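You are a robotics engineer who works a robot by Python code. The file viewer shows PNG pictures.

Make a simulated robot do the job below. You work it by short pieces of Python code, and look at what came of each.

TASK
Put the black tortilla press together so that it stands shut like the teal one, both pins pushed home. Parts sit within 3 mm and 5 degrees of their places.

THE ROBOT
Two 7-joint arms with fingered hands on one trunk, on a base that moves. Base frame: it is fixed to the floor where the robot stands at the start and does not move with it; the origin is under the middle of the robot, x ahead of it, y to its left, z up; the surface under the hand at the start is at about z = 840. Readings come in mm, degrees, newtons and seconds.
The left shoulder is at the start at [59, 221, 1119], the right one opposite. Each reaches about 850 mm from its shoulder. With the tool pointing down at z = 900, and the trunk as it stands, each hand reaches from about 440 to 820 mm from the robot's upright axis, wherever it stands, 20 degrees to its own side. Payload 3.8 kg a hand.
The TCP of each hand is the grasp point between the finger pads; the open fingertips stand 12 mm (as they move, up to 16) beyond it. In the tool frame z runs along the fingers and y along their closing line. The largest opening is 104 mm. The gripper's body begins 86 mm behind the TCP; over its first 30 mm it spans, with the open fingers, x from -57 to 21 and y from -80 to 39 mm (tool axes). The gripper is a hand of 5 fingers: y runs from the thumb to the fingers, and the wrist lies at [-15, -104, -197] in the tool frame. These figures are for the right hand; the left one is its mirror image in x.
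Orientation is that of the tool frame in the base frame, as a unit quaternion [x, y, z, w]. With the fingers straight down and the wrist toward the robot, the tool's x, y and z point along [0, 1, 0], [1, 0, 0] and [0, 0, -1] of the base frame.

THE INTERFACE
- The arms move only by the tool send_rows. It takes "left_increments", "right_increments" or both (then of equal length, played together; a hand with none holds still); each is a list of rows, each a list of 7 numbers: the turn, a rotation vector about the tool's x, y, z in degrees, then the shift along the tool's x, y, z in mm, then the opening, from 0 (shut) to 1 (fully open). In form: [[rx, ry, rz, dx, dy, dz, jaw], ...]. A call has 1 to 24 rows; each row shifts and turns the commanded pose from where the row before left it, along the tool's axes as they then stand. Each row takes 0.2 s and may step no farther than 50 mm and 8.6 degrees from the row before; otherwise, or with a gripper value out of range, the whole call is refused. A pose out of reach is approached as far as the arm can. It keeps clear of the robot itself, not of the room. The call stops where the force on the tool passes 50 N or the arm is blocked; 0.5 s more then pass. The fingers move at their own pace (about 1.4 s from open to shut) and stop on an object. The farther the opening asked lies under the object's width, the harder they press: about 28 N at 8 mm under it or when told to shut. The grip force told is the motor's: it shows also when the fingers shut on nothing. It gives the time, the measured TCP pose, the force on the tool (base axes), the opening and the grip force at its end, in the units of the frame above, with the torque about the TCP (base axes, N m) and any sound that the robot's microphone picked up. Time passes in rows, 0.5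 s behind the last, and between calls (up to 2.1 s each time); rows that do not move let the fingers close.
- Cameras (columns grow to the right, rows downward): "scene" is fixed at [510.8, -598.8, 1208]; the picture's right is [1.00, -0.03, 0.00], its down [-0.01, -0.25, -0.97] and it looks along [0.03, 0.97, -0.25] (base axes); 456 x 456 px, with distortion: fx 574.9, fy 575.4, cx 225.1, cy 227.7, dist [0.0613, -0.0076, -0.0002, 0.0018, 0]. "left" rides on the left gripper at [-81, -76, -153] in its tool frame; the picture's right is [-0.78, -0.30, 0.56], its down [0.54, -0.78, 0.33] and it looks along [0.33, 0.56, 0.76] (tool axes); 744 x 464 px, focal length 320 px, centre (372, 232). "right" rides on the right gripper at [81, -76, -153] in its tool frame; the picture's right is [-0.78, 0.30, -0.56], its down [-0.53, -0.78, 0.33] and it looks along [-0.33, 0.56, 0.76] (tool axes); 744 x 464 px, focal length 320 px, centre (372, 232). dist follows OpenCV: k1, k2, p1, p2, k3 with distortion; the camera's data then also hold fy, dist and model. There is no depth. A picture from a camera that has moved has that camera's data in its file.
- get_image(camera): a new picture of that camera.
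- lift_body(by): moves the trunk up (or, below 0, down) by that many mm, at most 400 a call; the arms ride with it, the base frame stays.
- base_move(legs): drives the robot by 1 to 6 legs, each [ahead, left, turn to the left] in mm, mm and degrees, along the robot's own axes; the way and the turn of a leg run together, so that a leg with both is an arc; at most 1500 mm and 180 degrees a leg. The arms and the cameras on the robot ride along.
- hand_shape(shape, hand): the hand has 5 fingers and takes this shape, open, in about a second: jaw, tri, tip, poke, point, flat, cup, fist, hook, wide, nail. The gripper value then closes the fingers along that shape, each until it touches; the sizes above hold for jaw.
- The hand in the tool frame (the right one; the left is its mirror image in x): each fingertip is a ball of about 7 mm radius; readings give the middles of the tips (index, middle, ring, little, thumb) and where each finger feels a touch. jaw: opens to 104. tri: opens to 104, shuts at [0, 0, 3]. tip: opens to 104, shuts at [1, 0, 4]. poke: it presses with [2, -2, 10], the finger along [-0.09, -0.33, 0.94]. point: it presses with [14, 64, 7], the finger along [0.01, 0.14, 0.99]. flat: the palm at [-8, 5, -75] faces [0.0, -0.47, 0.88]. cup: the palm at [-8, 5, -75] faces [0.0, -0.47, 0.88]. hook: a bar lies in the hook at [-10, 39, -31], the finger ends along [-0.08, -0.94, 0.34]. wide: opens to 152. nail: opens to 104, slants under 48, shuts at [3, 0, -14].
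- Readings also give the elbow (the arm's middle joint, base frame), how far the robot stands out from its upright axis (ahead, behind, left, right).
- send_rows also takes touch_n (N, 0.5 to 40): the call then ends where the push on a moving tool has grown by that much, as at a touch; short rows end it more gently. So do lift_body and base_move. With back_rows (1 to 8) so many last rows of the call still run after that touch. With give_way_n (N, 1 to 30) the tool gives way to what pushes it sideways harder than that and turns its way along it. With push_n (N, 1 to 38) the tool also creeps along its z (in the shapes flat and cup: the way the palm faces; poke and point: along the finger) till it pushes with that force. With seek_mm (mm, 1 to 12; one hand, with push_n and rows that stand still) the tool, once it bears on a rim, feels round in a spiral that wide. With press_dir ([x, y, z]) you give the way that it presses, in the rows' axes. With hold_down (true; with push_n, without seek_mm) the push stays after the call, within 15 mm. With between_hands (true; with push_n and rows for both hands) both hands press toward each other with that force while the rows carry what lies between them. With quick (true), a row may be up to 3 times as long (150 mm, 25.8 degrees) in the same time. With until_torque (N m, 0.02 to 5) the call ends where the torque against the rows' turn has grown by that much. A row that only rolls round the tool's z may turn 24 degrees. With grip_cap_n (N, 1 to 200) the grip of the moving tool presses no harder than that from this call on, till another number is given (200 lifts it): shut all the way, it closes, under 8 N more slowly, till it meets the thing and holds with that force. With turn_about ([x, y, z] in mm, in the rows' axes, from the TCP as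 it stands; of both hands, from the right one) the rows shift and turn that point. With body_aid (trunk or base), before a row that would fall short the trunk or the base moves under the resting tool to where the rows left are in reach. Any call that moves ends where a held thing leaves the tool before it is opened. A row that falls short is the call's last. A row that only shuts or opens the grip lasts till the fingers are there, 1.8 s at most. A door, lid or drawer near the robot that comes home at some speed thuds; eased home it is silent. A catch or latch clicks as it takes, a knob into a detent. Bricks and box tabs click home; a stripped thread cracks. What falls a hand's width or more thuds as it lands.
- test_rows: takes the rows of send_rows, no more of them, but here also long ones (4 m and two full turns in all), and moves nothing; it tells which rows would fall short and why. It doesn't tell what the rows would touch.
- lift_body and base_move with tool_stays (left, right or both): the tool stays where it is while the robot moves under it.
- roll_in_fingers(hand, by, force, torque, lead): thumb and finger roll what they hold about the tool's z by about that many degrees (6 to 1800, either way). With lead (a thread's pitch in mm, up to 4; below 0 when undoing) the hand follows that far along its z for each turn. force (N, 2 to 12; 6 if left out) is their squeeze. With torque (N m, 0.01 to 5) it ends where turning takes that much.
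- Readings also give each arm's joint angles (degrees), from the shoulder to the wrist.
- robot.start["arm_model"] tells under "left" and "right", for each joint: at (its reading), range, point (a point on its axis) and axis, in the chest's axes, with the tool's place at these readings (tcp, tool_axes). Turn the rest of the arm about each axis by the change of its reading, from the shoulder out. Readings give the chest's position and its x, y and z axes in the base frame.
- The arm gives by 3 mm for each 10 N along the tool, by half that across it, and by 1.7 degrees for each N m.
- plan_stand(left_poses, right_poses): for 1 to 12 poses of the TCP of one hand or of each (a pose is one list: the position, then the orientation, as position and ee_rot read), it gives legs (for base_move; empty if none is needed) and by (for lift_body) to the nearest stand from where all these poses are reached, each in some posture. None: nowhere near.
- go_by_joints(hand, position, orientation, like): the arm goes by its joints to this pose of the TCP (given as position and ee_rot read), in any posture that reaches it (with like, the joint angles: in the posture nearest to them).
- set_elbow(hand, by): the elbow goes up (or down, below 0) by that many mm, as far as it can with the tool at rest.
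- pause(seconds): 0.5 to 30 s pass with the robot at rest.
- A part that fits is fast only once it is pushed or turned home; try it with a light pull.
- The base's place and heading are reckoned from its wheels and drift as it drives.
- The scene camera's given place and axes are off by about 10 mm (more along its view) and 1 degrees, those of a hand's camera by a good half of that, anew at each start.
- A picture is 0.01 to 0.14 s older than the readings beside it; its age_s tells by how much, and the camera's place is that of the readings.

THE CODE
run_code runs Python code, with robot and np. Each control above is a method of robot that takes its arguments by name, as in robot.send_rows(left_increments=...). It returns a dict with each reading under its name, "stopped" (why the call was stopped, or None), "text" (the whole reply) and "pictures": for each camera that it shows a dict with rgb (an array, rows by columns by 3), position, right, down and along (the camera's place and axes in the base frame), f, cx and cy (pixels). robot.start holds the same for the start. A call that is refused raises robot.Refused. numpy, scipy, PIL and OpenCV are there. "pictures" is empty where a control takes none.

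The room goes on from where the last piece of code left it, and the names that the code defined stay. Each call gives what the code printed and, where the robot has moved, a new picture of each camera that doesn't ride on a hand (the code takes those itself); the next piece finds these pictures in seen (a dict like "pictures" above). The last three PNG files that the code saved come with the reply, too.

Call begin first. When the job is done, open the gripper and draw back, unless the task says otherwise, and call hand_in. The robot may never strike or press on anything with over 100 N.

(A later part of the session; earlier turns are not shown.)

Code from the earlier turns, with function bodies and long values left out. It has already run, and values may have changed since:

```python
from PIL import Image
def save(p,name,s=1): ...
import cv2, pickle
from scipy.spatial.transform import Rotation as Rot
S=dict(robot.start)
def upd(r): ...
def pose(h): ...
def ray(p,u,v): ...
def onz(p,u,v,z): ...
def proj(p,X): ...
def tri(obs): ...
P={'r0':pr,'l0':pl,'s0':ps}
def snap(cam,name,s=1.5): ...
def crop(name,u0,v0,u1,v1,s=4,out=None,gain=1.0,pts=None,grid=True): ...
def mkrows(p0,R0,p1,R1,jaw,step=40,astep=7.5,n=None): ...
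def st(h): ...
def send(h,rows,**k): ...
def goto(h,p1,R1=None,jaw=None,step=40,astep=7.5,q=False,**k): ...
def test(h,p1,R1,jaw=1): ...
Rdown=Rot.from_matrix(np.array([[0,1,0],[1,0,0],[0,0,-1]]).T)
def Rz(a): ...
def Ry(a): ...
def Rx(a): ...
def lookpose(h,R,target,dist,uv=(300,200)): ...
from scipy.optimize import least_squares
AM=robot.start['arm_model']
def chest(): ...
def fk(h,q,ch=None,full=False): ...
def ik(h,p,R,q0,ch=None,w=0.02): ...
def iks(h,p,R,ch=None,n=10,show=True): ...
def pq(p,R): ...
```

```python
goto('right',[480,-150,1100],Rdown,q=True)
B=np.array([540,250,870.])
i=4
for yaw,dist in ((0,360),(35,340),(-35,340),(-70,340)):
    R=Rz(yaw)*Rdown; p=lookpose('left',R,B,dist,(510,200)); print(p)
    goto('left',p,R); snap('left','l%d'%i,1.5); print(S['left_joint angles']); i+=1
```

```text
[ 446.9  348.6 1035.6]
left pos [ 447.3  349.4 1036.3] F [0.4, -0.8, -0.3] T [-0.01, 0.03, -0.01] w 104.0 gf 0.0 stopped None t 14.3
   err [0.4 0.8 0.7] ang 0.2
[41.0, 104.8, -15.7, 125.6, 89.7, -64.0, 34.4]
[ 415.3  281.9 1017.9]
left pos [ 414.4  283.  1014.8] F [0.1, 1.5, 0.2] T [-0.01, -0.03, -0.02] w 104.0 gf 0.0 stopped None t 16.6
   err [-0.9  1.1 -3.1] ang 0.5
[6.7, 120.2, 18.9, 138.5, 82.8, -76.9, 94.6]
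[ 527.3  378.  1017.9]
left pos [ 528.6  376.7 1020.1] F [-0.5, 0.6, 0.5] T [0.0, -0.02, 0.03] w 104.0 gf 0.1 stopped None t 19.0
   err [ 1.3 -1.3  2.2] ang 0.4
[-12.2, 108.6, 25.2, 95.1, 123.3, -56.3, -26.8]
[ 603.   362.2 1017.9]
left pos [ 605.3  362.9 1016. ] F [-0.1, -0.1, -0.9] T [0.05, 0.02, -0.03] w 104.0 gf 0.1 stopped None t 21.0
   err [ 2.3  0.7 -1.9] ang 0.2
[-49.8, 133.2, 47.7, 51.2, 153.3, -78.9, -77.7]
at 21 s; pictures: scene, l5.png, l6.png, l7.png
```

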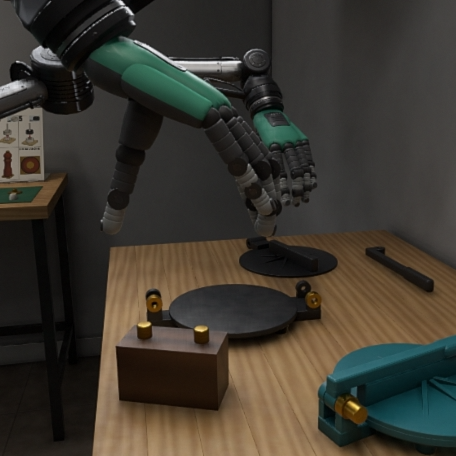

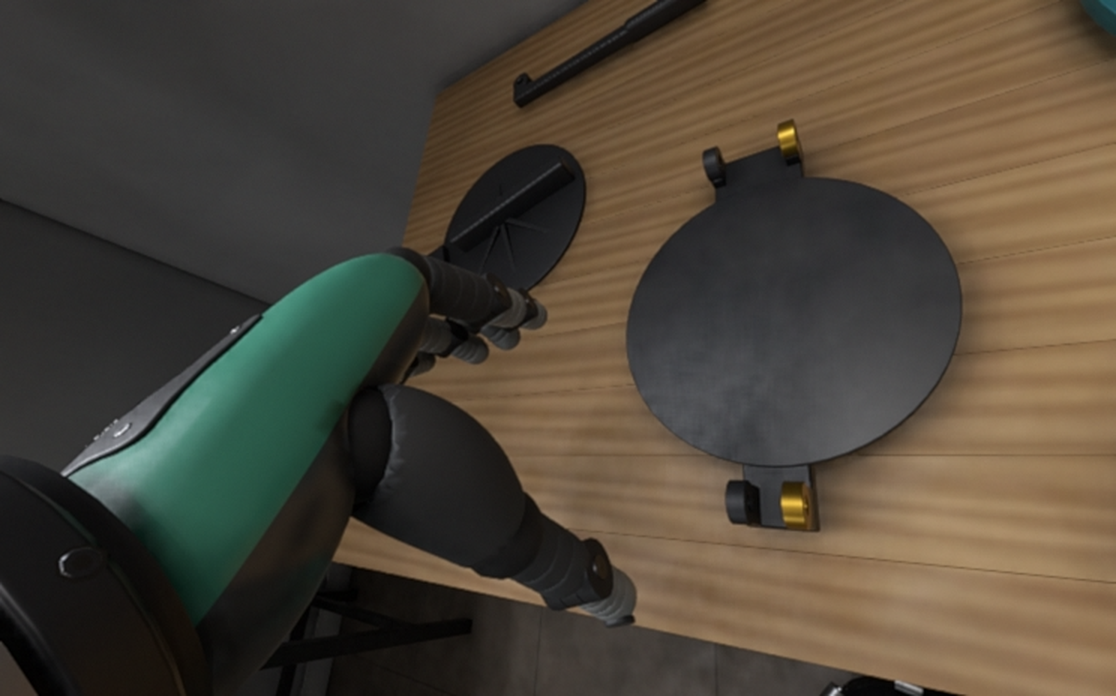

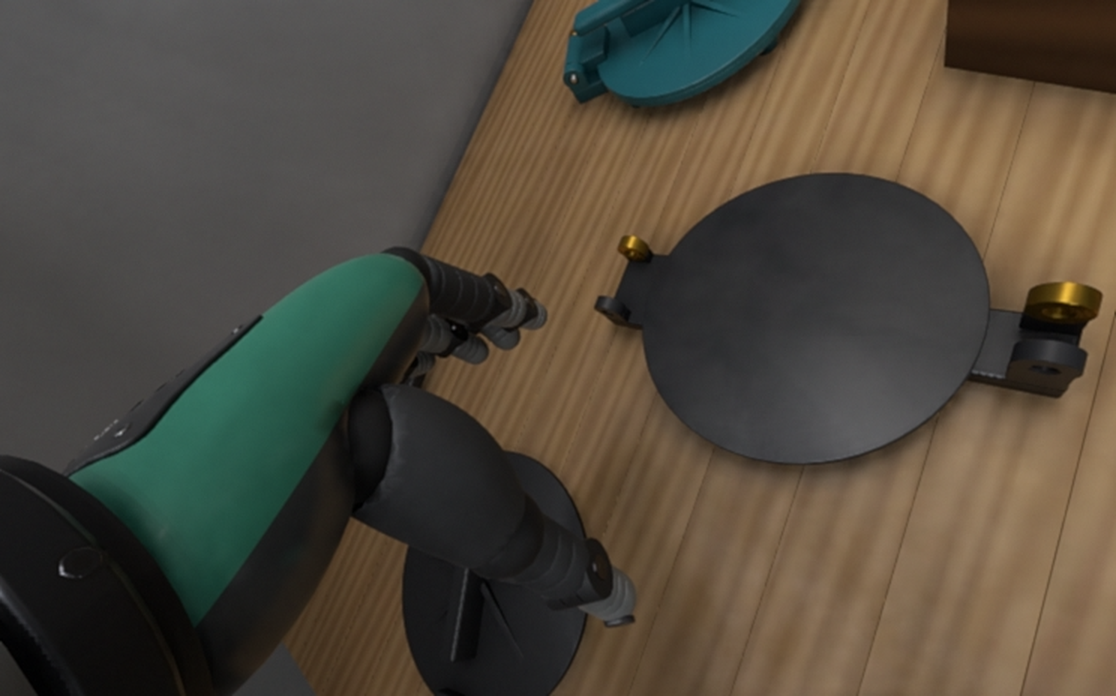

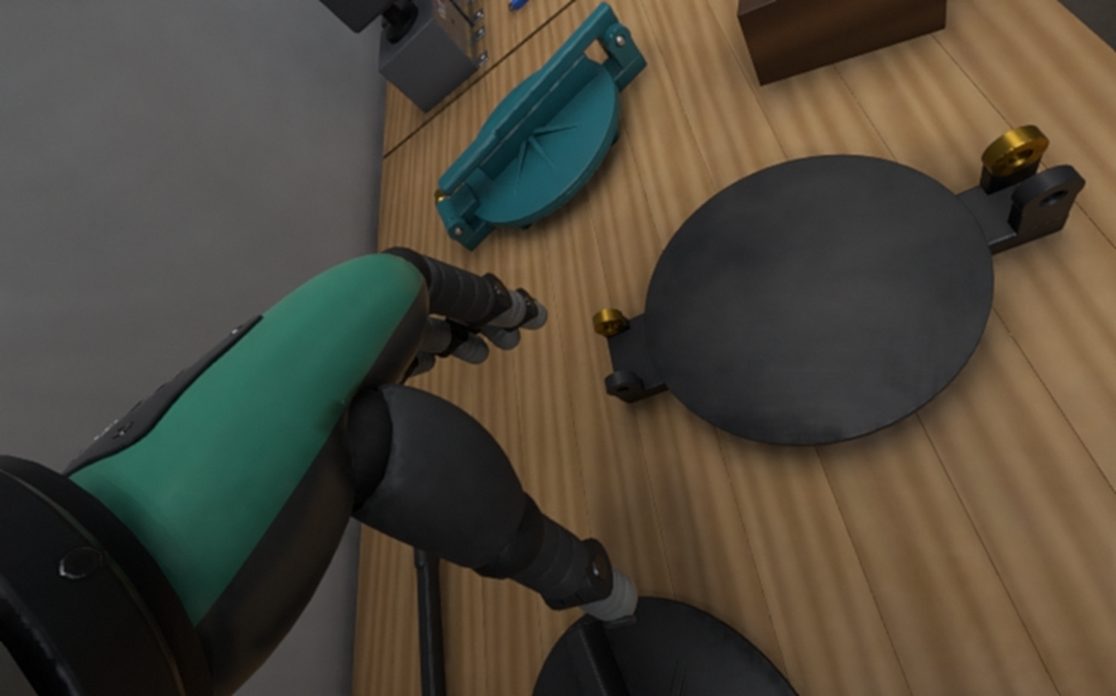

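```python
goto('left',[480,560,1100],Rz(-20)*Rdown,q=True)
i=4
for R,T,dist in ((Rdown,[520,130,870],380),(Rx(30)*Rdown,[540,200,870],360),(Rz(15)*Rx(50)*Rdown,[540,220,870],360),(Rz(-30)*Rx(30)*Rdown,[500,130,870],380)):
    p=lookpose('right',R,T,dist,(230,200)); print(p)
    goto('right',p,R); snap('right','r%d'%i,1.5); print(S['right_joint angles']); i+=1
```

```text
[ 422.2   27.3 1054.8]
right pos [ 424.4   29.1 1053.2] F [0.0, -0.2, 0.4] T [0.01, 0.01, 0.0] w 103.9 gf 0.1 stopped None t 24.4
   err [ 2.2  1.8 -1.6] ang 0.2
[127.6, 24.3, -91.0, 117.1, -99.6, 89.6, -87.3]
[451.3  28.6 963.9]
right pos [449.5  27.7 964.5] F [0.4, 0.7, 0.9] T [0.01, -0.02, -0.03] w 103.9 gf 0.1 stopped None t 25.9
   err [-1.8 -0.9  0.6] ang 0.4
[108.3, 44.8, -96.5, 129.9, -126.1, 60.0, -72.5]
[504.4  10.5 899.6]
right pos [504.9  11.  899. ] F [0.5, -0.1, -0.9] T [-0.01, 0.0, 0.01] w 104.2 gf 0.1 stopped None t 27.6
   err [ 0.5  0.5 -0.6] ang 0.6
[100.1, 51.0, -108.4, 110.5, -97.8, 13.4, -115.3]
[324.7  21.9 978.7]
right pos [400.2  15.5 946.8] F [0.9, 0.1, 0.7] T [-0.01, -0.01, -0.02] w 104.2 gf 0.2 stopped None t 29.3
   err [ 75.5  -6.4 -31.9] ang 20.2
[93.8, 49.9, -90.3, 143.8, -143.1, 71.4, -53.0]
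at 29 s; pictures: scene, r5.png, r6.png, r7.png
```

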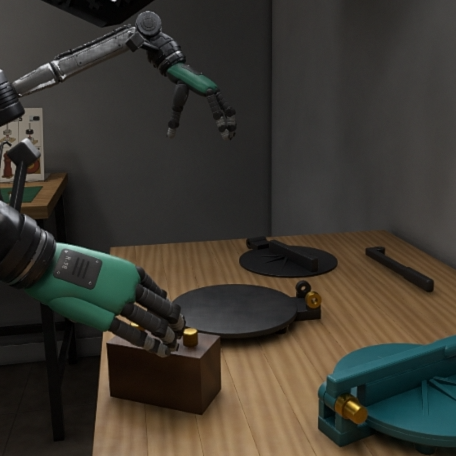

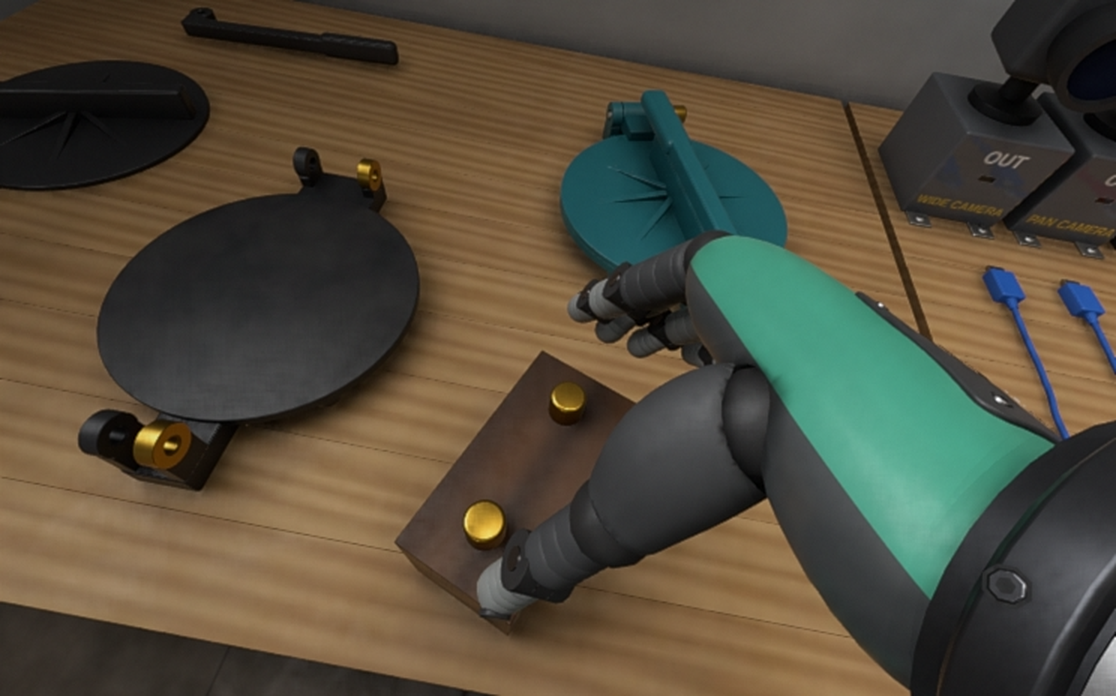

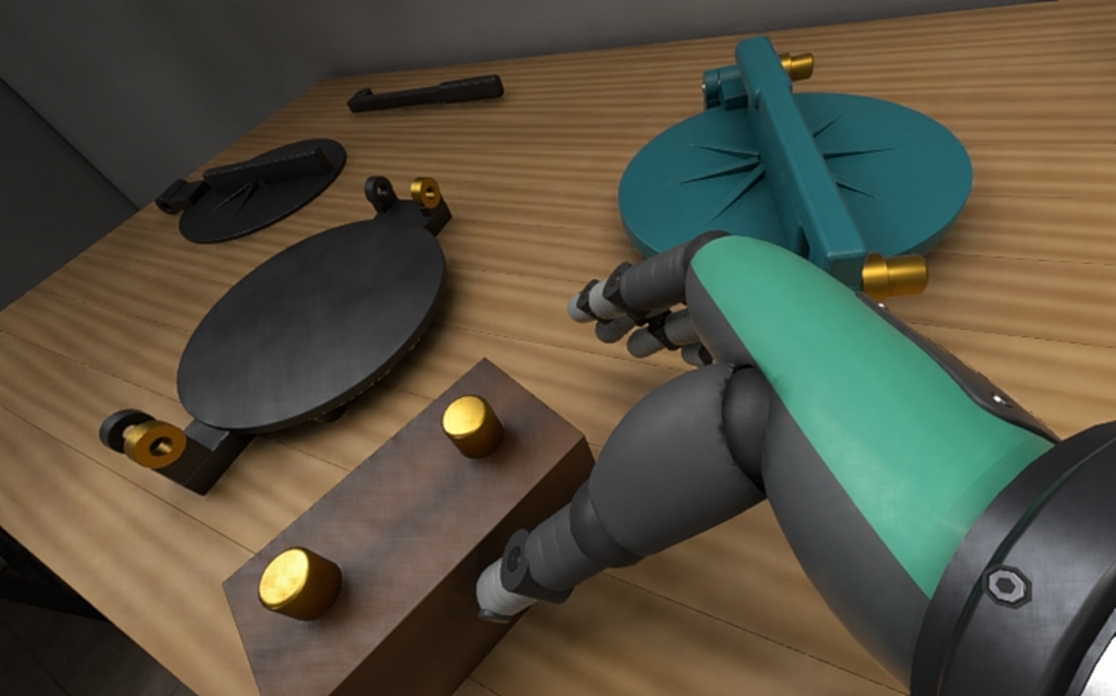

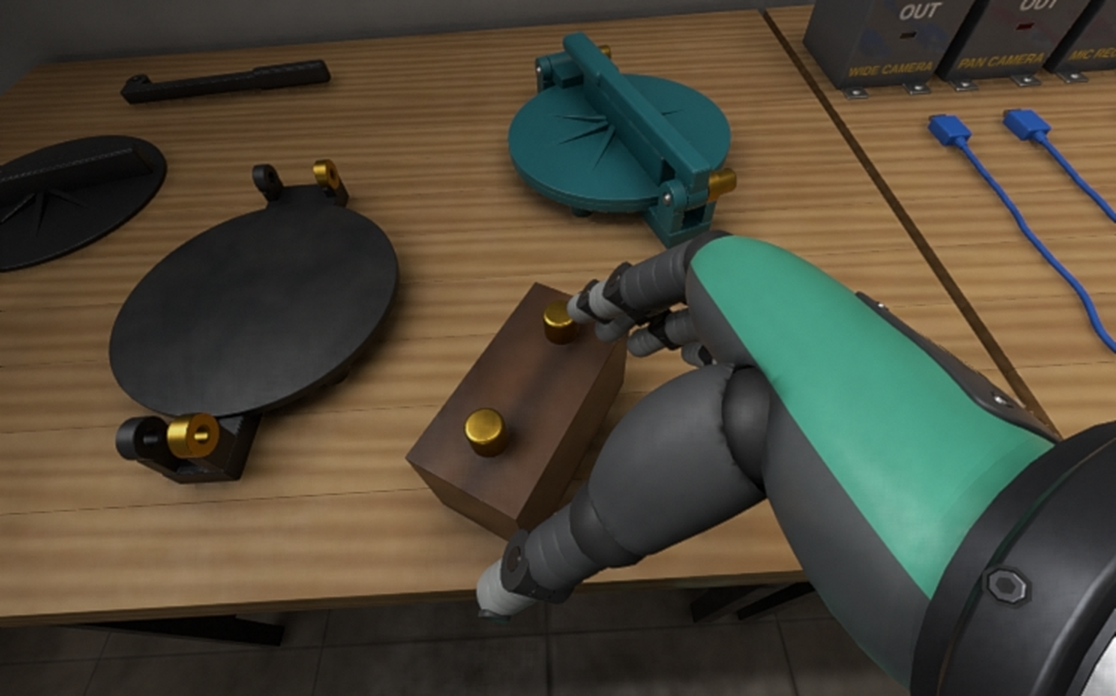

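```python
p,R=pose('right'); print(p+R.apply(S['right_fingertips']))
goto('right',p+[0,0,90]); snap('right','r8'); 
goto('right',[480,-120,1080],Rdown); snap('right','r9'); snap('scene','s1',2.5)
```

```text
[[458.   10.2 946.2]
 [456.   -2.3 935. ]
 [454.6 -17.6 928.5]
 [446.6 -40.1 933.5]
 [341.6  28.9 946.6]]
right pos [ 402.2   16.  1037.6] F [-0.1, -0.2, -0.4] T [0.03, 0.01, -0.03] w 104.2 gf 0.2 stopped None t 30.3
   err [2.  0.5 0.8] ang 0.3
right pos [ 477.2 -118.7 1079. ] F [-0.2, 0.0, 0.3] T [0.0, 0.01, 0.03] w 104.2 gf 0.0 stopped None t 32.0
   err [-2.8  1.3 -1. ] ang 0.4
at 32 s; pictures: scene, r8.png, r9.png, s1.png
```

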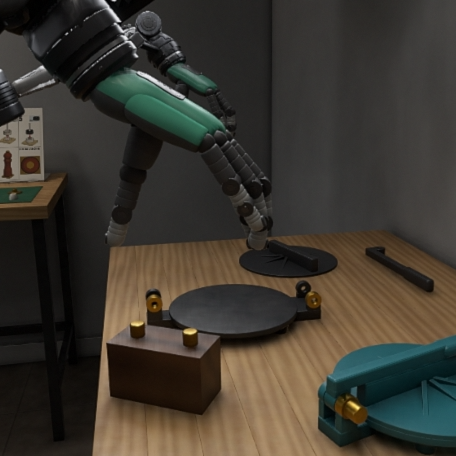

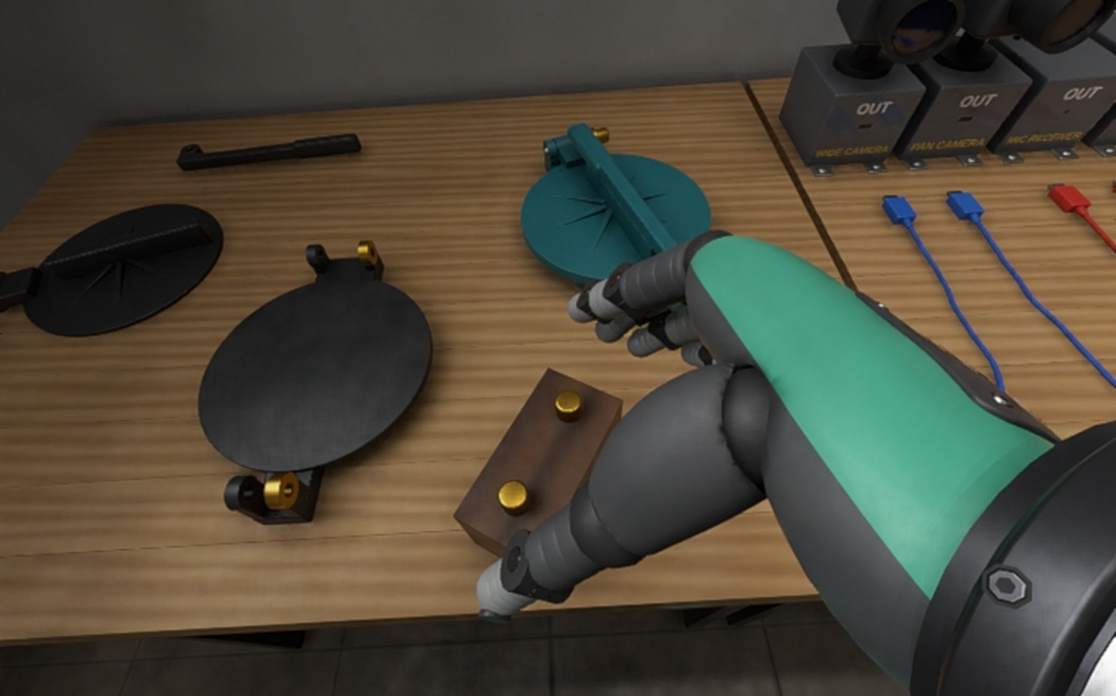

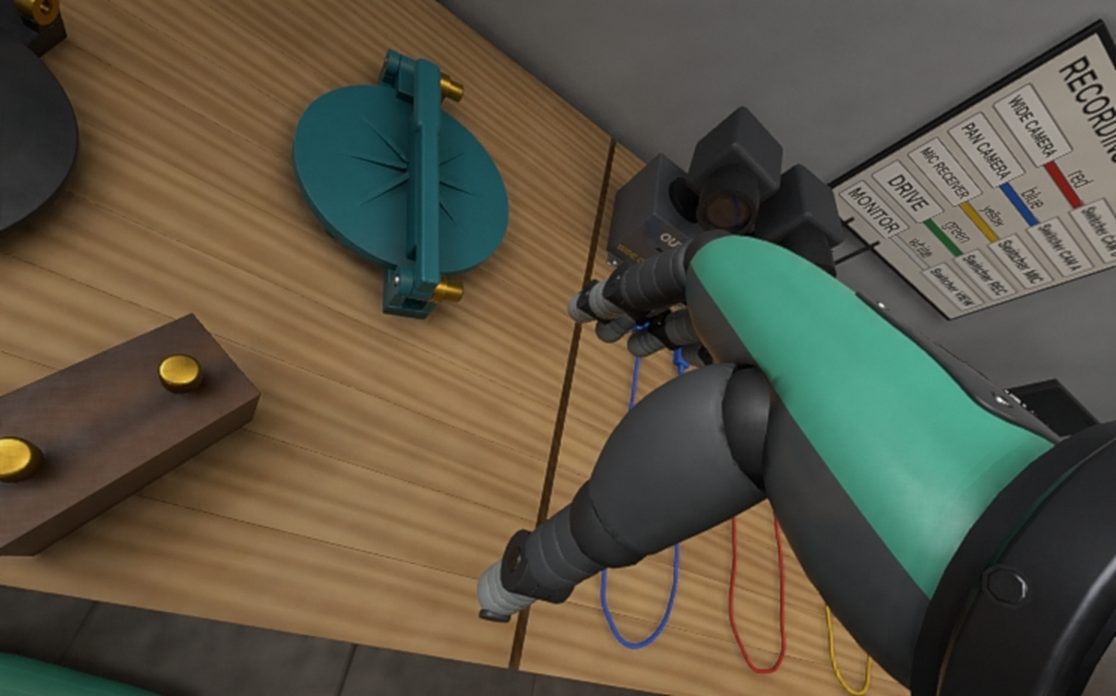

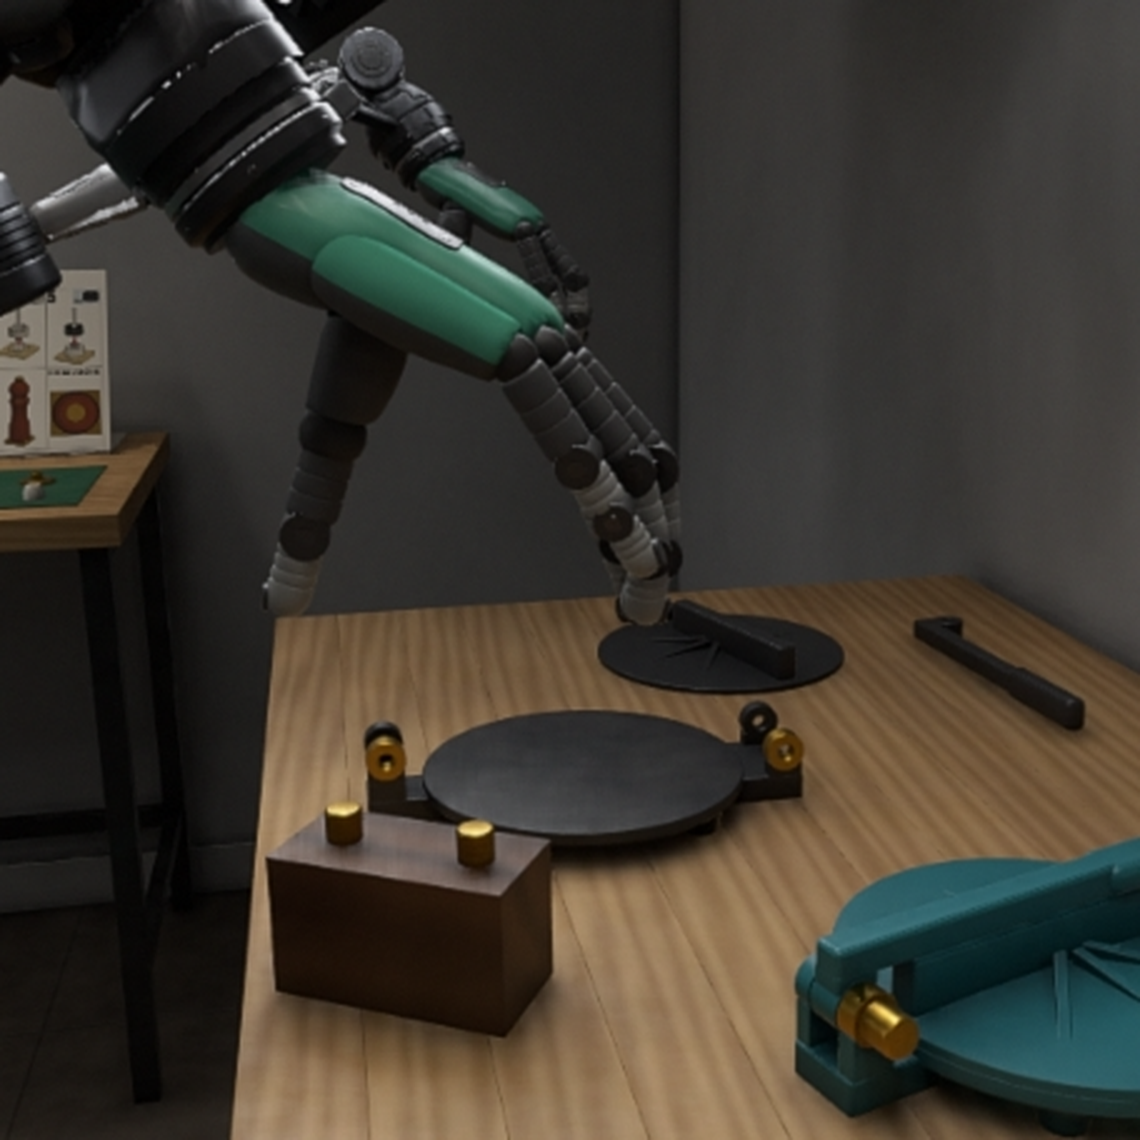

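```python
DEL={'left':np.zeros(6),'right':np.zeros(6),'scene':np.zeros(6)}
def camof(n): return {'l':'left','r':'right','s':'scene'}[n[0]]
def cor(n,d=None):
    p=dict(P[n]); d=DEL[camof(n)] if d is None else d
    M=np.stack([p['right'],p['down'],p['along']],1); U,_,V=np.linalg.svd(M); M=U@V
    p['position']=p['position']+M@d[:3]; M=M@Rot.from_rotvec(d[3:6],degrees=True).as_matrix()
    p['right'],p['down'],p['along']=M.T; return p
def ortho(n,x0,x1,y0,y1,z,res=1.0,p=None,img=None):
    p=p or cor(n)
    ys=np.arange(y1,y0,-res); xs=np.arange(x1,x0,-res)
    Y,X=np.meshgrid(ys,xs); W=np.stack([X.ravel(),Y.ravel(),np.full(X.size,z)],1)
    uv=proj(p,W).astype(np.float32); bad=((W-p['position'])@p['along'])<10; uv[bad]=-10
    return cv2.remap(p['rgb'] if img is None else img,uv[:,0].reshape(X.shape),uv[:,1].reshape(X.shape),cv2.INTER_CUBIC)
ims=[ortho(n,350,900,-100,600,840,1.3) for n in ('l4','l5','l6','l7','r4','r8')]
Image.fromarray(np.vstack([np.hstack(ims[:3]),np.hstack(ims[3:])])).save('a.png')
```

```text
at 32 s; pictures: a.png
```

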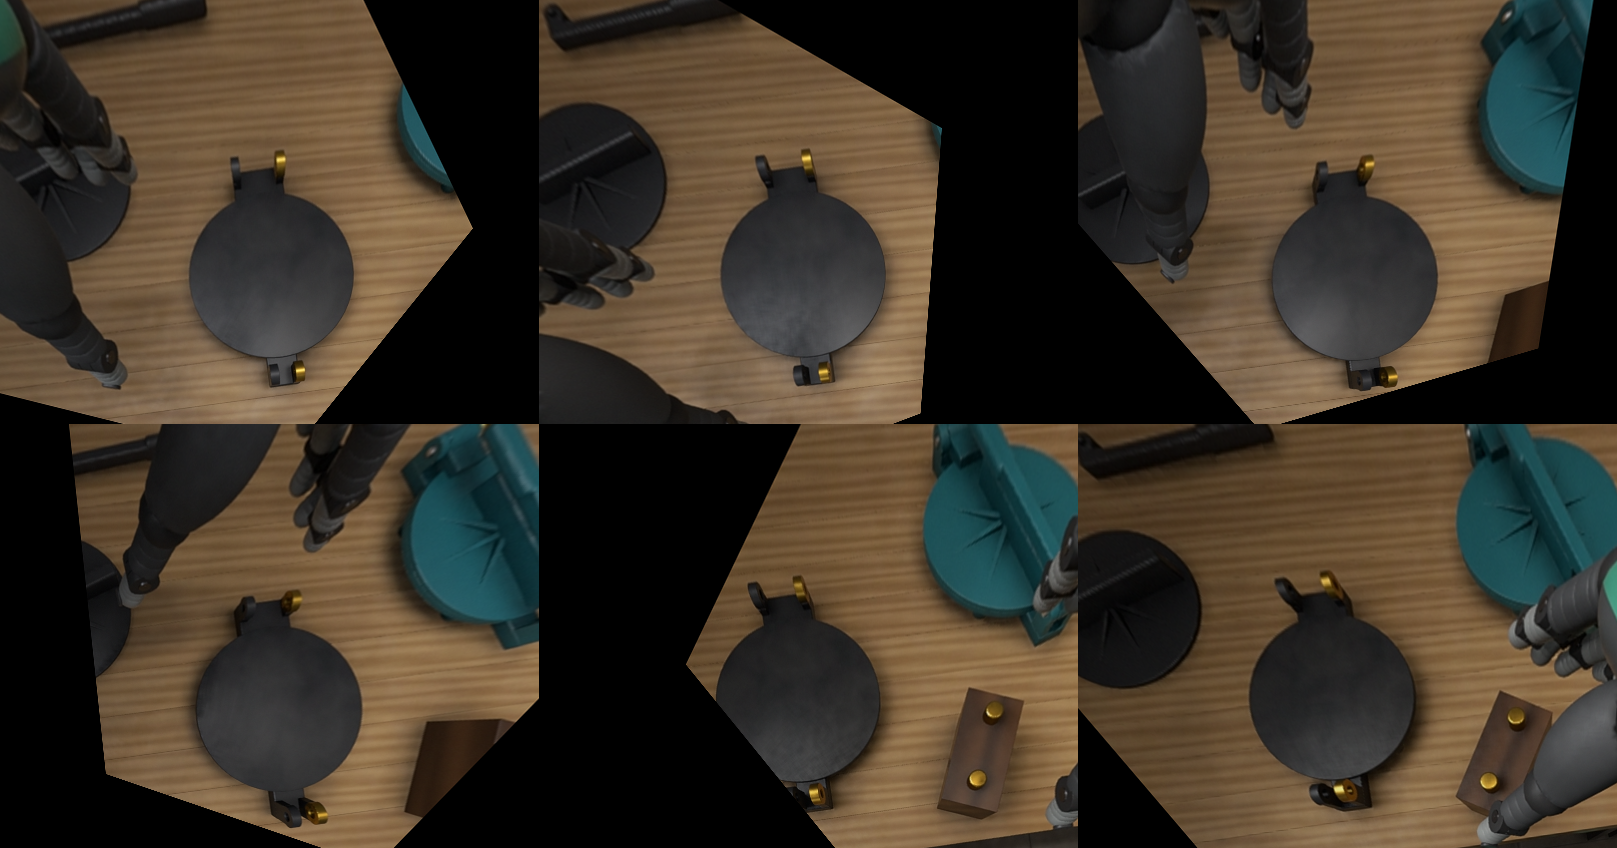

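```python
from scipy.spatial import ConvexHull
from scipy.ndimage import map_coordinates, gaussian_filter
from matplotlib.path import Path
```

```text
Traceback (most recent call last):
  File "code13", line 4, in <module>
    from matplotlib.path import Path
ModuleNotFoundError: No module named 'matplotlib'
at 32 s; pictures: none, as the robot has not moved
```

```python
from PIL import ImageDraw
TH=np.linspace(0,2*np.pi,48,endpoint=False)
def cylz(cx,cy,r,z0,z1,n=96):
    t=np.linspace(0,2*np.pi,n,endpoint=False)
    return np.vstack([np.c_[cx+r*np.cos(t),cy+r*np.sin(t),np.full(n,z)] for z in(z0,z1)])
def cyly(cx,cz,r,y0,y1,n=32):
    t=np.linspace(0,2*np.pi,n,endpoint=False)
    return np.vstack([np.c_[cx+r*np.cos(t),np.full(n,y),cz+r*np.sin(t)] for y in(y0,y1)])
def box(x0,x1,y0,y1,z0,z1): return np.array([[x,y,z] for x in(x0,x1) for y in(y0,y1) for z in(z0,z1)],float)
def place(V,x,y,z,yaw):
    c,s=np.cos(np.radians(yaw)),np.sin(np.radians(yaw))
    return np.c_[x+c*V[:,0]-s*V[:,1],y+s*V[:,0]+c*V[:,1],z+V[:,2]]
def woodness(c):
    c=np.asarray(c,float); return (c[...,0]-c[...,2])/(c[...,0]+c[...,2]+10)
def find_edges(n,p,prims,rng,use=None,sp=3.0,outside='wood',mincon=12):
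    img=P[n]['rgb'].astype(float); H,W=img.shape[:2]; hulls={}
    for k,V in prims.items():
        if ((V-p['position'])@p['along']).min()<30: continue
        uv=proj(p,V); idx=ConvexHull(uv).vertices; hulls[k]=(uv,idx)
    out=[]
    for k,(uv,idx) in hulls.items():
        if use is not None and not use(k): continue
        a=idx;b=np.roll(idx,-1);L=np.linalg.norm(uv[b]-uv[a],axis=1);cs=np.r_[0,np.cumsum(L)]
        for s in np.arange(0,cs[-1],sp):
            i=min(np.searchsorted(cs,s,side='right')-1,len(a)-1);t=(s-cs[i])/L[i]
            q=uv[a[i]]*(1-t)+uv[b[i]]*t; d=(uv[b[i]]-uv[a[i]])/L[i]; nn=np.array([d[1],-d[0]])
            if not(8<q[0]<W-8 and 8<q[1]<H-8): continue
            if n[0] in HM and HM[n[0]][int(q[1]),int(q[0])]: continue
            qo=q+nn*1.5
            if any(k2!=k and cv2.pointPolygonTest(u2[i2].astype(np.float32),(float(qo[0]),float(qo[1])),True)>-1.0 for k2,(u2,i2) in hulls.items()): continue
            ts=np.arange(-rng-2,rng+2.01,0.25); pts=q+ts[:,None]*nn
            pr_=np.stack([sum(map_coordinates(img[...,c],[pts[:,1]+e*d[1],pts[:,0]+e*d[0]],order=1,mode='nearest') for e in(-.7,0,.7))/3 for c in range(3)],1)
            g=np.linalg.norm(pr_[6:]-pr_[:-6],axis=1); tg=ts[3:-3]
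            wo=woodness(pr_[np.clip(np.arange(len(tg))+3+8,0,len(ts)-1)])
            ok=(np.abs(tg)<=rng)
            if outside=='wood': ok&=(wo>0.16)&(wo<0.5)
            gg=g*ok; j=gg.argmax()
            if gg[j]<mincon or j==0 or j==len(g)-1 or g[j]<g[j-1] or g[j]<g[j+1]: continue
            lo,hi=max(0,j-4),min(len(g),j+5); w=np.clip(g[lo:hi]-0.6*g[j],0,None); t0=(w*tg[lo:hi]).sum()/w.sum()
            out.append((k,a[i],b[i],t,q+t0*nn,nn))
    return out
HM={}
m=np.zeros((464,744),np.uint8)
cv2.fillPoly(m,[np.int32(np.array([[555,285],[610,255],[715,220],[860,280],[1116,410],[1116,696],[890,696],[770,530],[640,580],[490,635],[465,590],[500,530],[580,450],[630,375],[590,350],[555,320]])/1.5)],1)
HM['r']=m>0; HM['l']=cv2.dilate(m[:,::-1].copy(),np.ones((9,9),np.uint8))>0
def fit(model,par,free,views,cams=(),rngs=(6,3,2),use=None,prior=None,outside='wood',sp=3.0,vshift=0.0,verbose=True,mincon=12):
    par=dict(par); VS={n:np.zeros(2) for n in views}
    for rng in rngs:
        E={}
        for n in views:
            pv=cor(n); pv['cx']+=VS[n][0]; pv['cy']+=VS[n][1]
            e=find_edges(n,pv,model(par,n),rng,use,sp,outside,mincon)
            if e:E[n]=e
        G={n:{k:tuple(np.array([x[j] for x in e if x[0]==k]) for j in range(1,6)) for k in set(x[0] for x in e)} for n,e in E.items()}
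        x0=np.r_[[par[k] for k in free],np.concatenate([DEL[c] for c in cams]) if cams else [],np.concatenate([VS[n] for n in views]) if vshift else []]
        def unpack(x):
            q=dict(par);q.update(zip(free,x));D=dict(DEL);o=len(free)
            for c in cams: D[c]=x[o:o+6];o+=6
            vs={n:(x[o+2*i:o+2*i+2] if vshift else np.zeros(2)) for i,n in enumerate(views)}
            return q,D,vs
        def f(x,split=False):
            q,D,vs=unpack(x);res={}
            for n,g in G.items():
                p=cor(n,D[camof(n)]);pm=model(q,n);rr=[]
                for k,(a,b,t,o,nn) in g.items():
                    uv=proj(p,pm[k])+vs[n];rr.append((((uv[a]*(1-t[:,None])+uv[b]*t[:,None])-o)*nn).sum(1))
                res[n]=np.concatenate(rr)
            if split:return res
            ex=[D[c]/np.array([8,8,8,1,1,1.]) for c in cams]+[np.array([(q[k]-par0[k])/(prior or {}).get(k,30.) for k in free])]
            if vshift: ex+=[vs[n]/vshift for n in views]
            return np.concatenate(list(res.values())+ex)
        par0=par if rng==rngs[0] else par0
        r=least_squares(f,x0,loss='soft_l1',f_scale=0.5,max_nfev=15,x_scale='jac')
        par,D,VS=unpack(r.x)
        for c in cams: DEL[c]=D[c].copy()
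    res=f(r.x,True)
    if verbose:
        print({n:(len(v),round(float(np.median(np.abs(v))),2)) for n,v in res.items()})
        print({k:round(float(par[k]),2) for k in free})
        for c in cams: print(c,np.round(DEL[c],2).tolist())
        if vshift: print({n:np.round(v,1).tolist() for n,v in VS.items()})
    return par
def overlay(n,prims,bx=None,s=4,out=None,gain=1.6,pts=None):
    p=cor(n); allp=np.vstack([proj(p,V) for V in prims.values()]); H,W=P[n]['rgb'].shape[:2]
    if bx is None: bx=(int(max(0,allp[:,0].min()-12)),int(max(0,allp[:,1].min()-12)),int(min(W,allp[:,0].max()+12)),int(min(H,allp[:,1].max()+12)))
    im=crop(n,*bx,s=s,out='/tmp/x.png' if False else (out or 'a.png'),gain=gain); d=ImageDraw.Draw(im)
    for V in prims.values():
        if ((V-p['position'])@p['along']).min()<30: continue
        uv=proj(p,V); h=uv[ConvexHull(uv).vertices]; h=(h+.5-bx[:2])*s
        d.line([tuple(x) for x in np.vstack([h,h[:1]])],fill=(255,40,40),width=1)
    if pts is not None:
        for (u,v) in proj(p,pts):
            x=(u+.5-bx[0])*s;y=(v+.5-bx[1])*s; d.ellipse([x-2,y-2,x+2,y+2],fill=(0,255,0))
    im.save(out or 'a.png'); return im
def base_prims(q,x,y,yaw,pre='b'):
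    d={'disc':cylz(0,0,q['Rb'],q['zb0'],q['zb1']),
       'fe1':cyly(q['sf'],q['zf'],q['re'],-q['wf2'],-q['wf1']),'fe2':cyly(q['sf'],q['zf'],q['re'],q['wf1'],q['wf2']),
       'ne1':cyly(-q['sn'],q['zn'],q['re'],-q['wn2'],-q['wn1']),'ne2':cyly(-q['sn'],q['zn'],q['re'],q['wn1'],q['wn2']),
       'fb':box(90,q['sf']+q['re'],-q['wf2'],q['wf2'],q['zk0'],q['zk1']),'nb':box(-q['sn']-q['re'],-90,-q['wn2'],q['wn2'],q['zk0'],q['zk1'])}
    for nm,sx,zz,w1,w2 in(('fp',q['sf'],q['zf'],q['wf1'],q['wf2']),('np',-q['sn'],q['zn'],q['wn1'],q['wn2'])):
        d[nm+'1']=box(sx-q['pw'],sx+q['pw'],-w2,-w1,q['zk1'],zz); d[nm+'2']=box(sx-q['pw'],sx+q['pw'],w1,w2,q['zk1'],zz)
    return {pre+k:place(V,x,y,0,yaw) for k,V in d.items()}
Q=dict(bx=540,by=250,byaw=7.5,Rb=100,zb0=852,zb1=859,sf=120,zf=875,re=11,wf1=21,wf2=31,sn=120,zn=882,wn1=9,wn2=19,zk0=842,zk1=856,pw=10)
def m_base(q,n): return base_prims(q,q['bx'],q['by'],q['byaw'])
views=['l0','l4','l5','l6','l7','r0','r4','r5','r6','r7','r8','s1']
Q=fit(m_base,Q,['bx','by','Rb','zb1','zb0'],views,cams=('left','right','scene'),rngs=(12,8,4,2),use=lambda k:k=='bdisc',prior={'zb0':3,'zb1':3})
overlay('l6',m_base(Q,0),out='a.png',s=3);overlay('r5',m_base(Q,0),out='b.png');overlay('s1',m_base(Q,0),out='c.png',s=5)
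```

```text
{'l0': (137, 0.22), 'l4': (172, 0.54), 'l5': (175, 0.22), 'l6': (180, 0.28), 'l7': (190, 0.17), 'r0': (71, 0.9), 'r4': (134, 0.72), 'r5': (155, 0.35), 'r6': (136, 0.18), 'r7': (135, 0.98), 'r8': (120, 0.21), 's1': (77, 0.07)}
{'bx': 530.38, 'by': 252.47, 'Rb': 100.53, 'zb1': 862.93, 'zb0': 861.37}
left [1.4, -0.03, -2.23, -0.45, -0.51, 0.47]
right [-1.1, 3.8, -1.42, 0.1, 0.39, 0.18]
scene [-1.58, -8.72, 6.82, -0.66, -1.0, 1.01]
at 32 s; pictures: a.png, b.png, c.png
```

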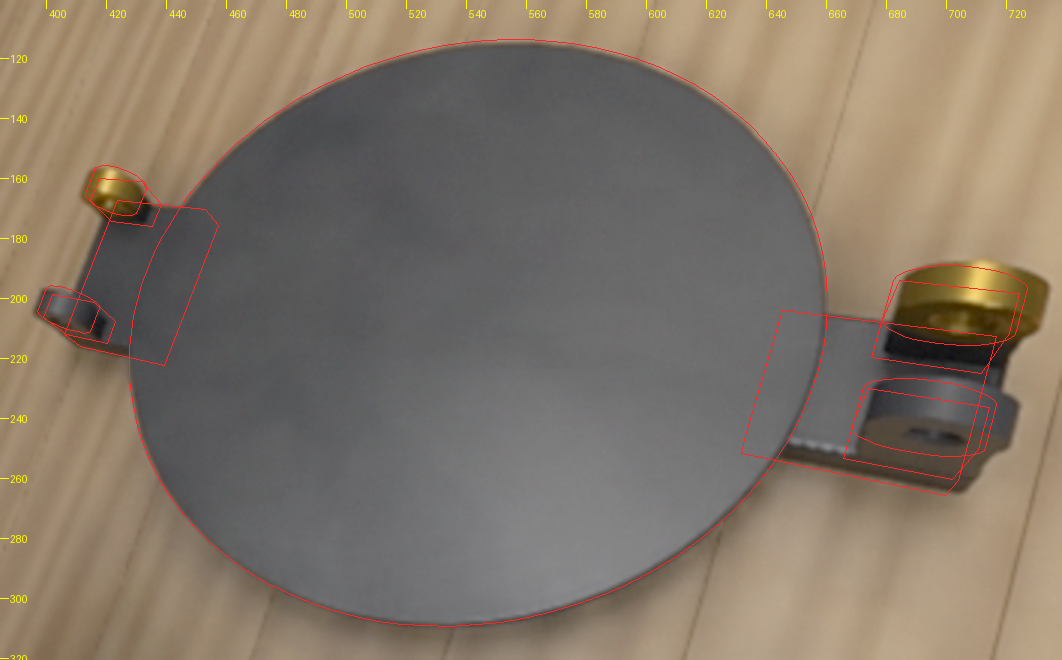

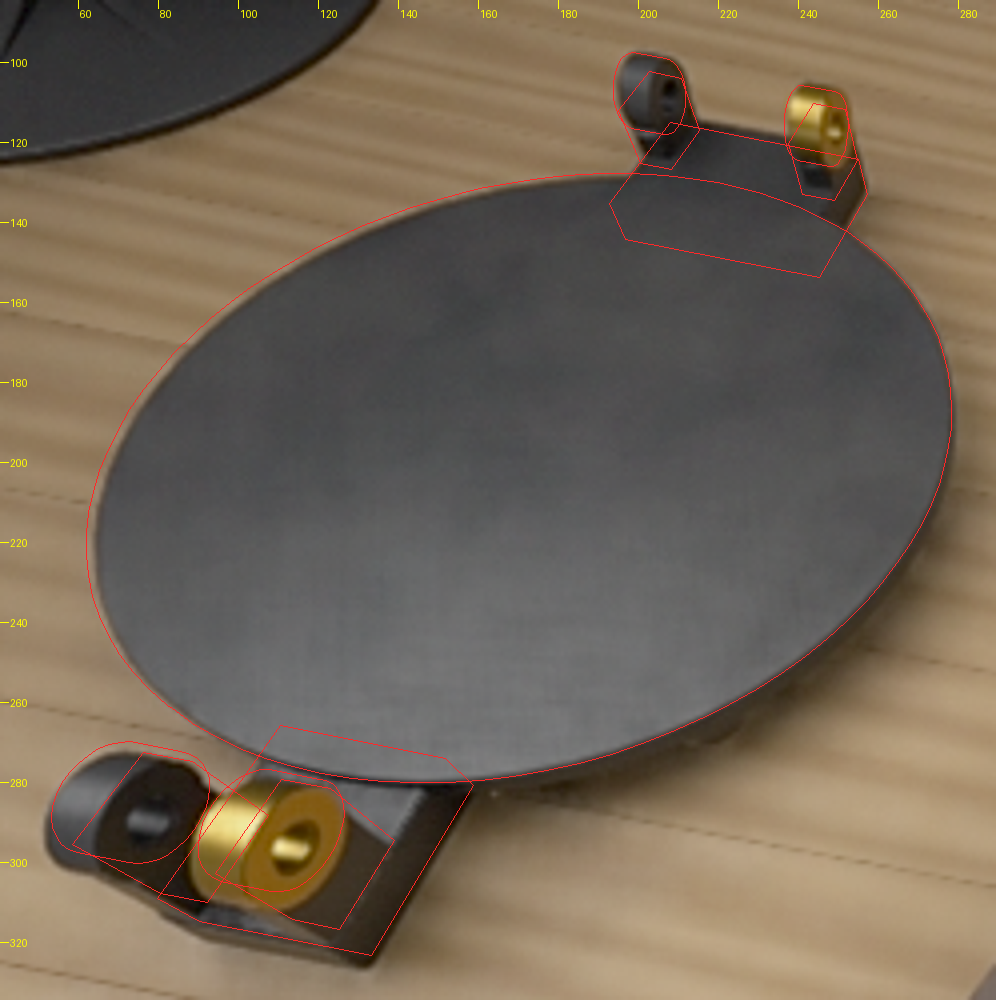

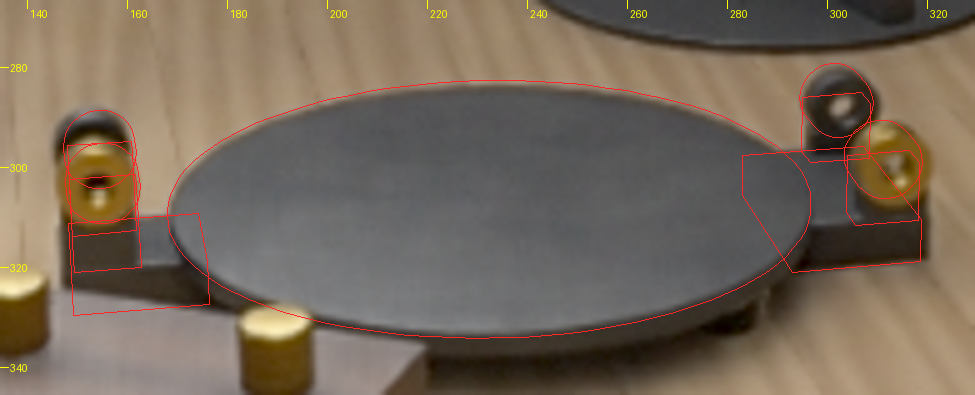

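```python
def circ_from(n,pts,z):
    X=np.array([onz(cor(n),u,v,z) for u,v in pts])[:,:2]
    A=np.c_[2*X,np.ones(len(X))];c=np.linalg.lstsq(A,(X**2).sum(1),rcond=None)[0];return c[0],c[1],np.sqrt(c[2]+c[0]**2+c[1]**2)
c1=circ_from('l1',[(429,245),(540,145),(653,238),(535,338)],845);print(c1)
c2=circ_from('r1',np.array([(170,265),(290,145),(502,310),(250,405),(440,412)])/1.5,867);print(c2)
Q.update(px=c1[0],py=c1[1],Rp=c1[2],zp=845,tx=c2[0],ty=c2[1],Rt=c2[2],zt=867,zb1=861,zb0=853,sn=122,sf=121,zf=874,zn=882,Rb=100)
def m_all(q,n):
    d=base_prims(q,q['bx'],q['by'],q['byaw'])
    d['bdisc']=cylz(q['bx'],q['by'],q['Rb'],q['zb1']-.01,q['zb1'])
    d['bdisclo']=cylz(q['bx'],q['by'],q['Rb']-14,q['zb1']-5,q['zb1']-4)
    d['pdisc']=cylz(q['px'],q['py'],q['Rp'],q['zp']-.01,q['zp'])
    d['tdisc']=cylz(q['tx'],q['ty'],q['Rt'],q['zt']-.01,q['zt'])
    return d
views=['l0','l1','l2','l3','l4','l5','l6','l7','r0','r1','r2','r4','r5','r6','r7','r8','r9','s1']
U=lambda k:k in('bdisc','pdisc','tdisc','bfe1','bfe2','bne1','bne2')
import time;t0=time.time()
Q=fit(m_all,Q,['bx','by','byaw','Rb','zb1','px','py','Rp','zp','tx','ty','Rt','zt','sf','zf','sn','zn','re','wf1','wf2','wn1','wn2'],views,cams=('left','right','scene'),rngs=(6,3,2,1.5),use=U,sp=4,vshift=0.3)
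print(time.time()-t0)
def sub(d,f): return {k:v for k,v in d.items() if f(k)}
overlay('l6',sub(m_all(Q,0),lambda k:k[0]=='b'),out='a.png',s=3);overlay('r5',sub(m_all(Q,0),lambda k:k[0]=='b'),out='b.png');overlay('r7',m_all(Q,0),out='c.png',s=2.5)
```

```text
(np.float64(653.0749345542719), np.float64(533.103865217792), np.float64(99.76997808851569))
(np.float64(732.7474926844702), np.float64(-2.2538052354793763), np.float64(100.7195436556595))
{'l0': (204, 0.2), 'l1': (145, 0.18), 'l2': (89, 0.14), 'l3': (156, 0.25), 'l4': (202, 0.24), 'l5': (212, 0.37), 'l6': (241, 0.19), 'l7': (250, 0.25), 'r0': (132, 0.49), 'r1': (111, 0.28), 'r2': (127, 0.18), 'r4': (154, 0.32), 'r5': (262, 0.35), 'r6': (251, 0.42), 'r7': (230, 0.41), 'r8': (220, 0.44), 'r9': (95, 0.32), 's1': (151, 0.62)}
{'bx': 530.49, 'by': 252.28, 'byaw': 7.93, 'Rb': 99.94, 'zb1': 862.09, 'px': 655.36, 'py': 534.24, 'Rp': 101.14, 'zp': 842.45, 'tx': 736.34, 'ty': -0.97, 'Rt': 101.87, 'zt': 859.14, 'sf': 122.6, 'zf': 871.42, 'sn': 121.96, 'zn': 882.88, 're': 11.8, 'wf1': 21.38, 'wf2': 30.7, 'wn1': 9.41, 'wn2': 18.54}
left [0.81, 2.02, -0.47, -0.25, -0.36, 0.01]
right [1.62, 3.56, 3.74, -0.22, -0.34, 0.61]
scene [-7.23, 4.1, 5.02, 0.13, -0.48, 2.29]
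{'l0': [-0.1, -1.2], 'l1': [1.3, 0.1], 'l2': [-0.1, 2.0], 'l3': [-0.3, -0.1], 'l4': [0.3, 0.6], 'l5': [-0.8, -0.2], 'l6': [-0.5, -0.1], 'l7': [0.2, 0.1], 'r0': [0.1, -1.3], 'r1': [1.3, 0.2], 'r2': [-0.6, -0.7], 'r4': [0.1, 1.4], 'r5': [0.7, 0.3], 'r6': [0.0, 0.1], 'r7': [-0.7, -1.1], 'r8': [-1.3, 0.4], 'r9': [-0.5, -1.4], 's1': [0.0, 0.0]}
27.965063095092773
at 32 s; pictures: a.png, b.png, c.png
```

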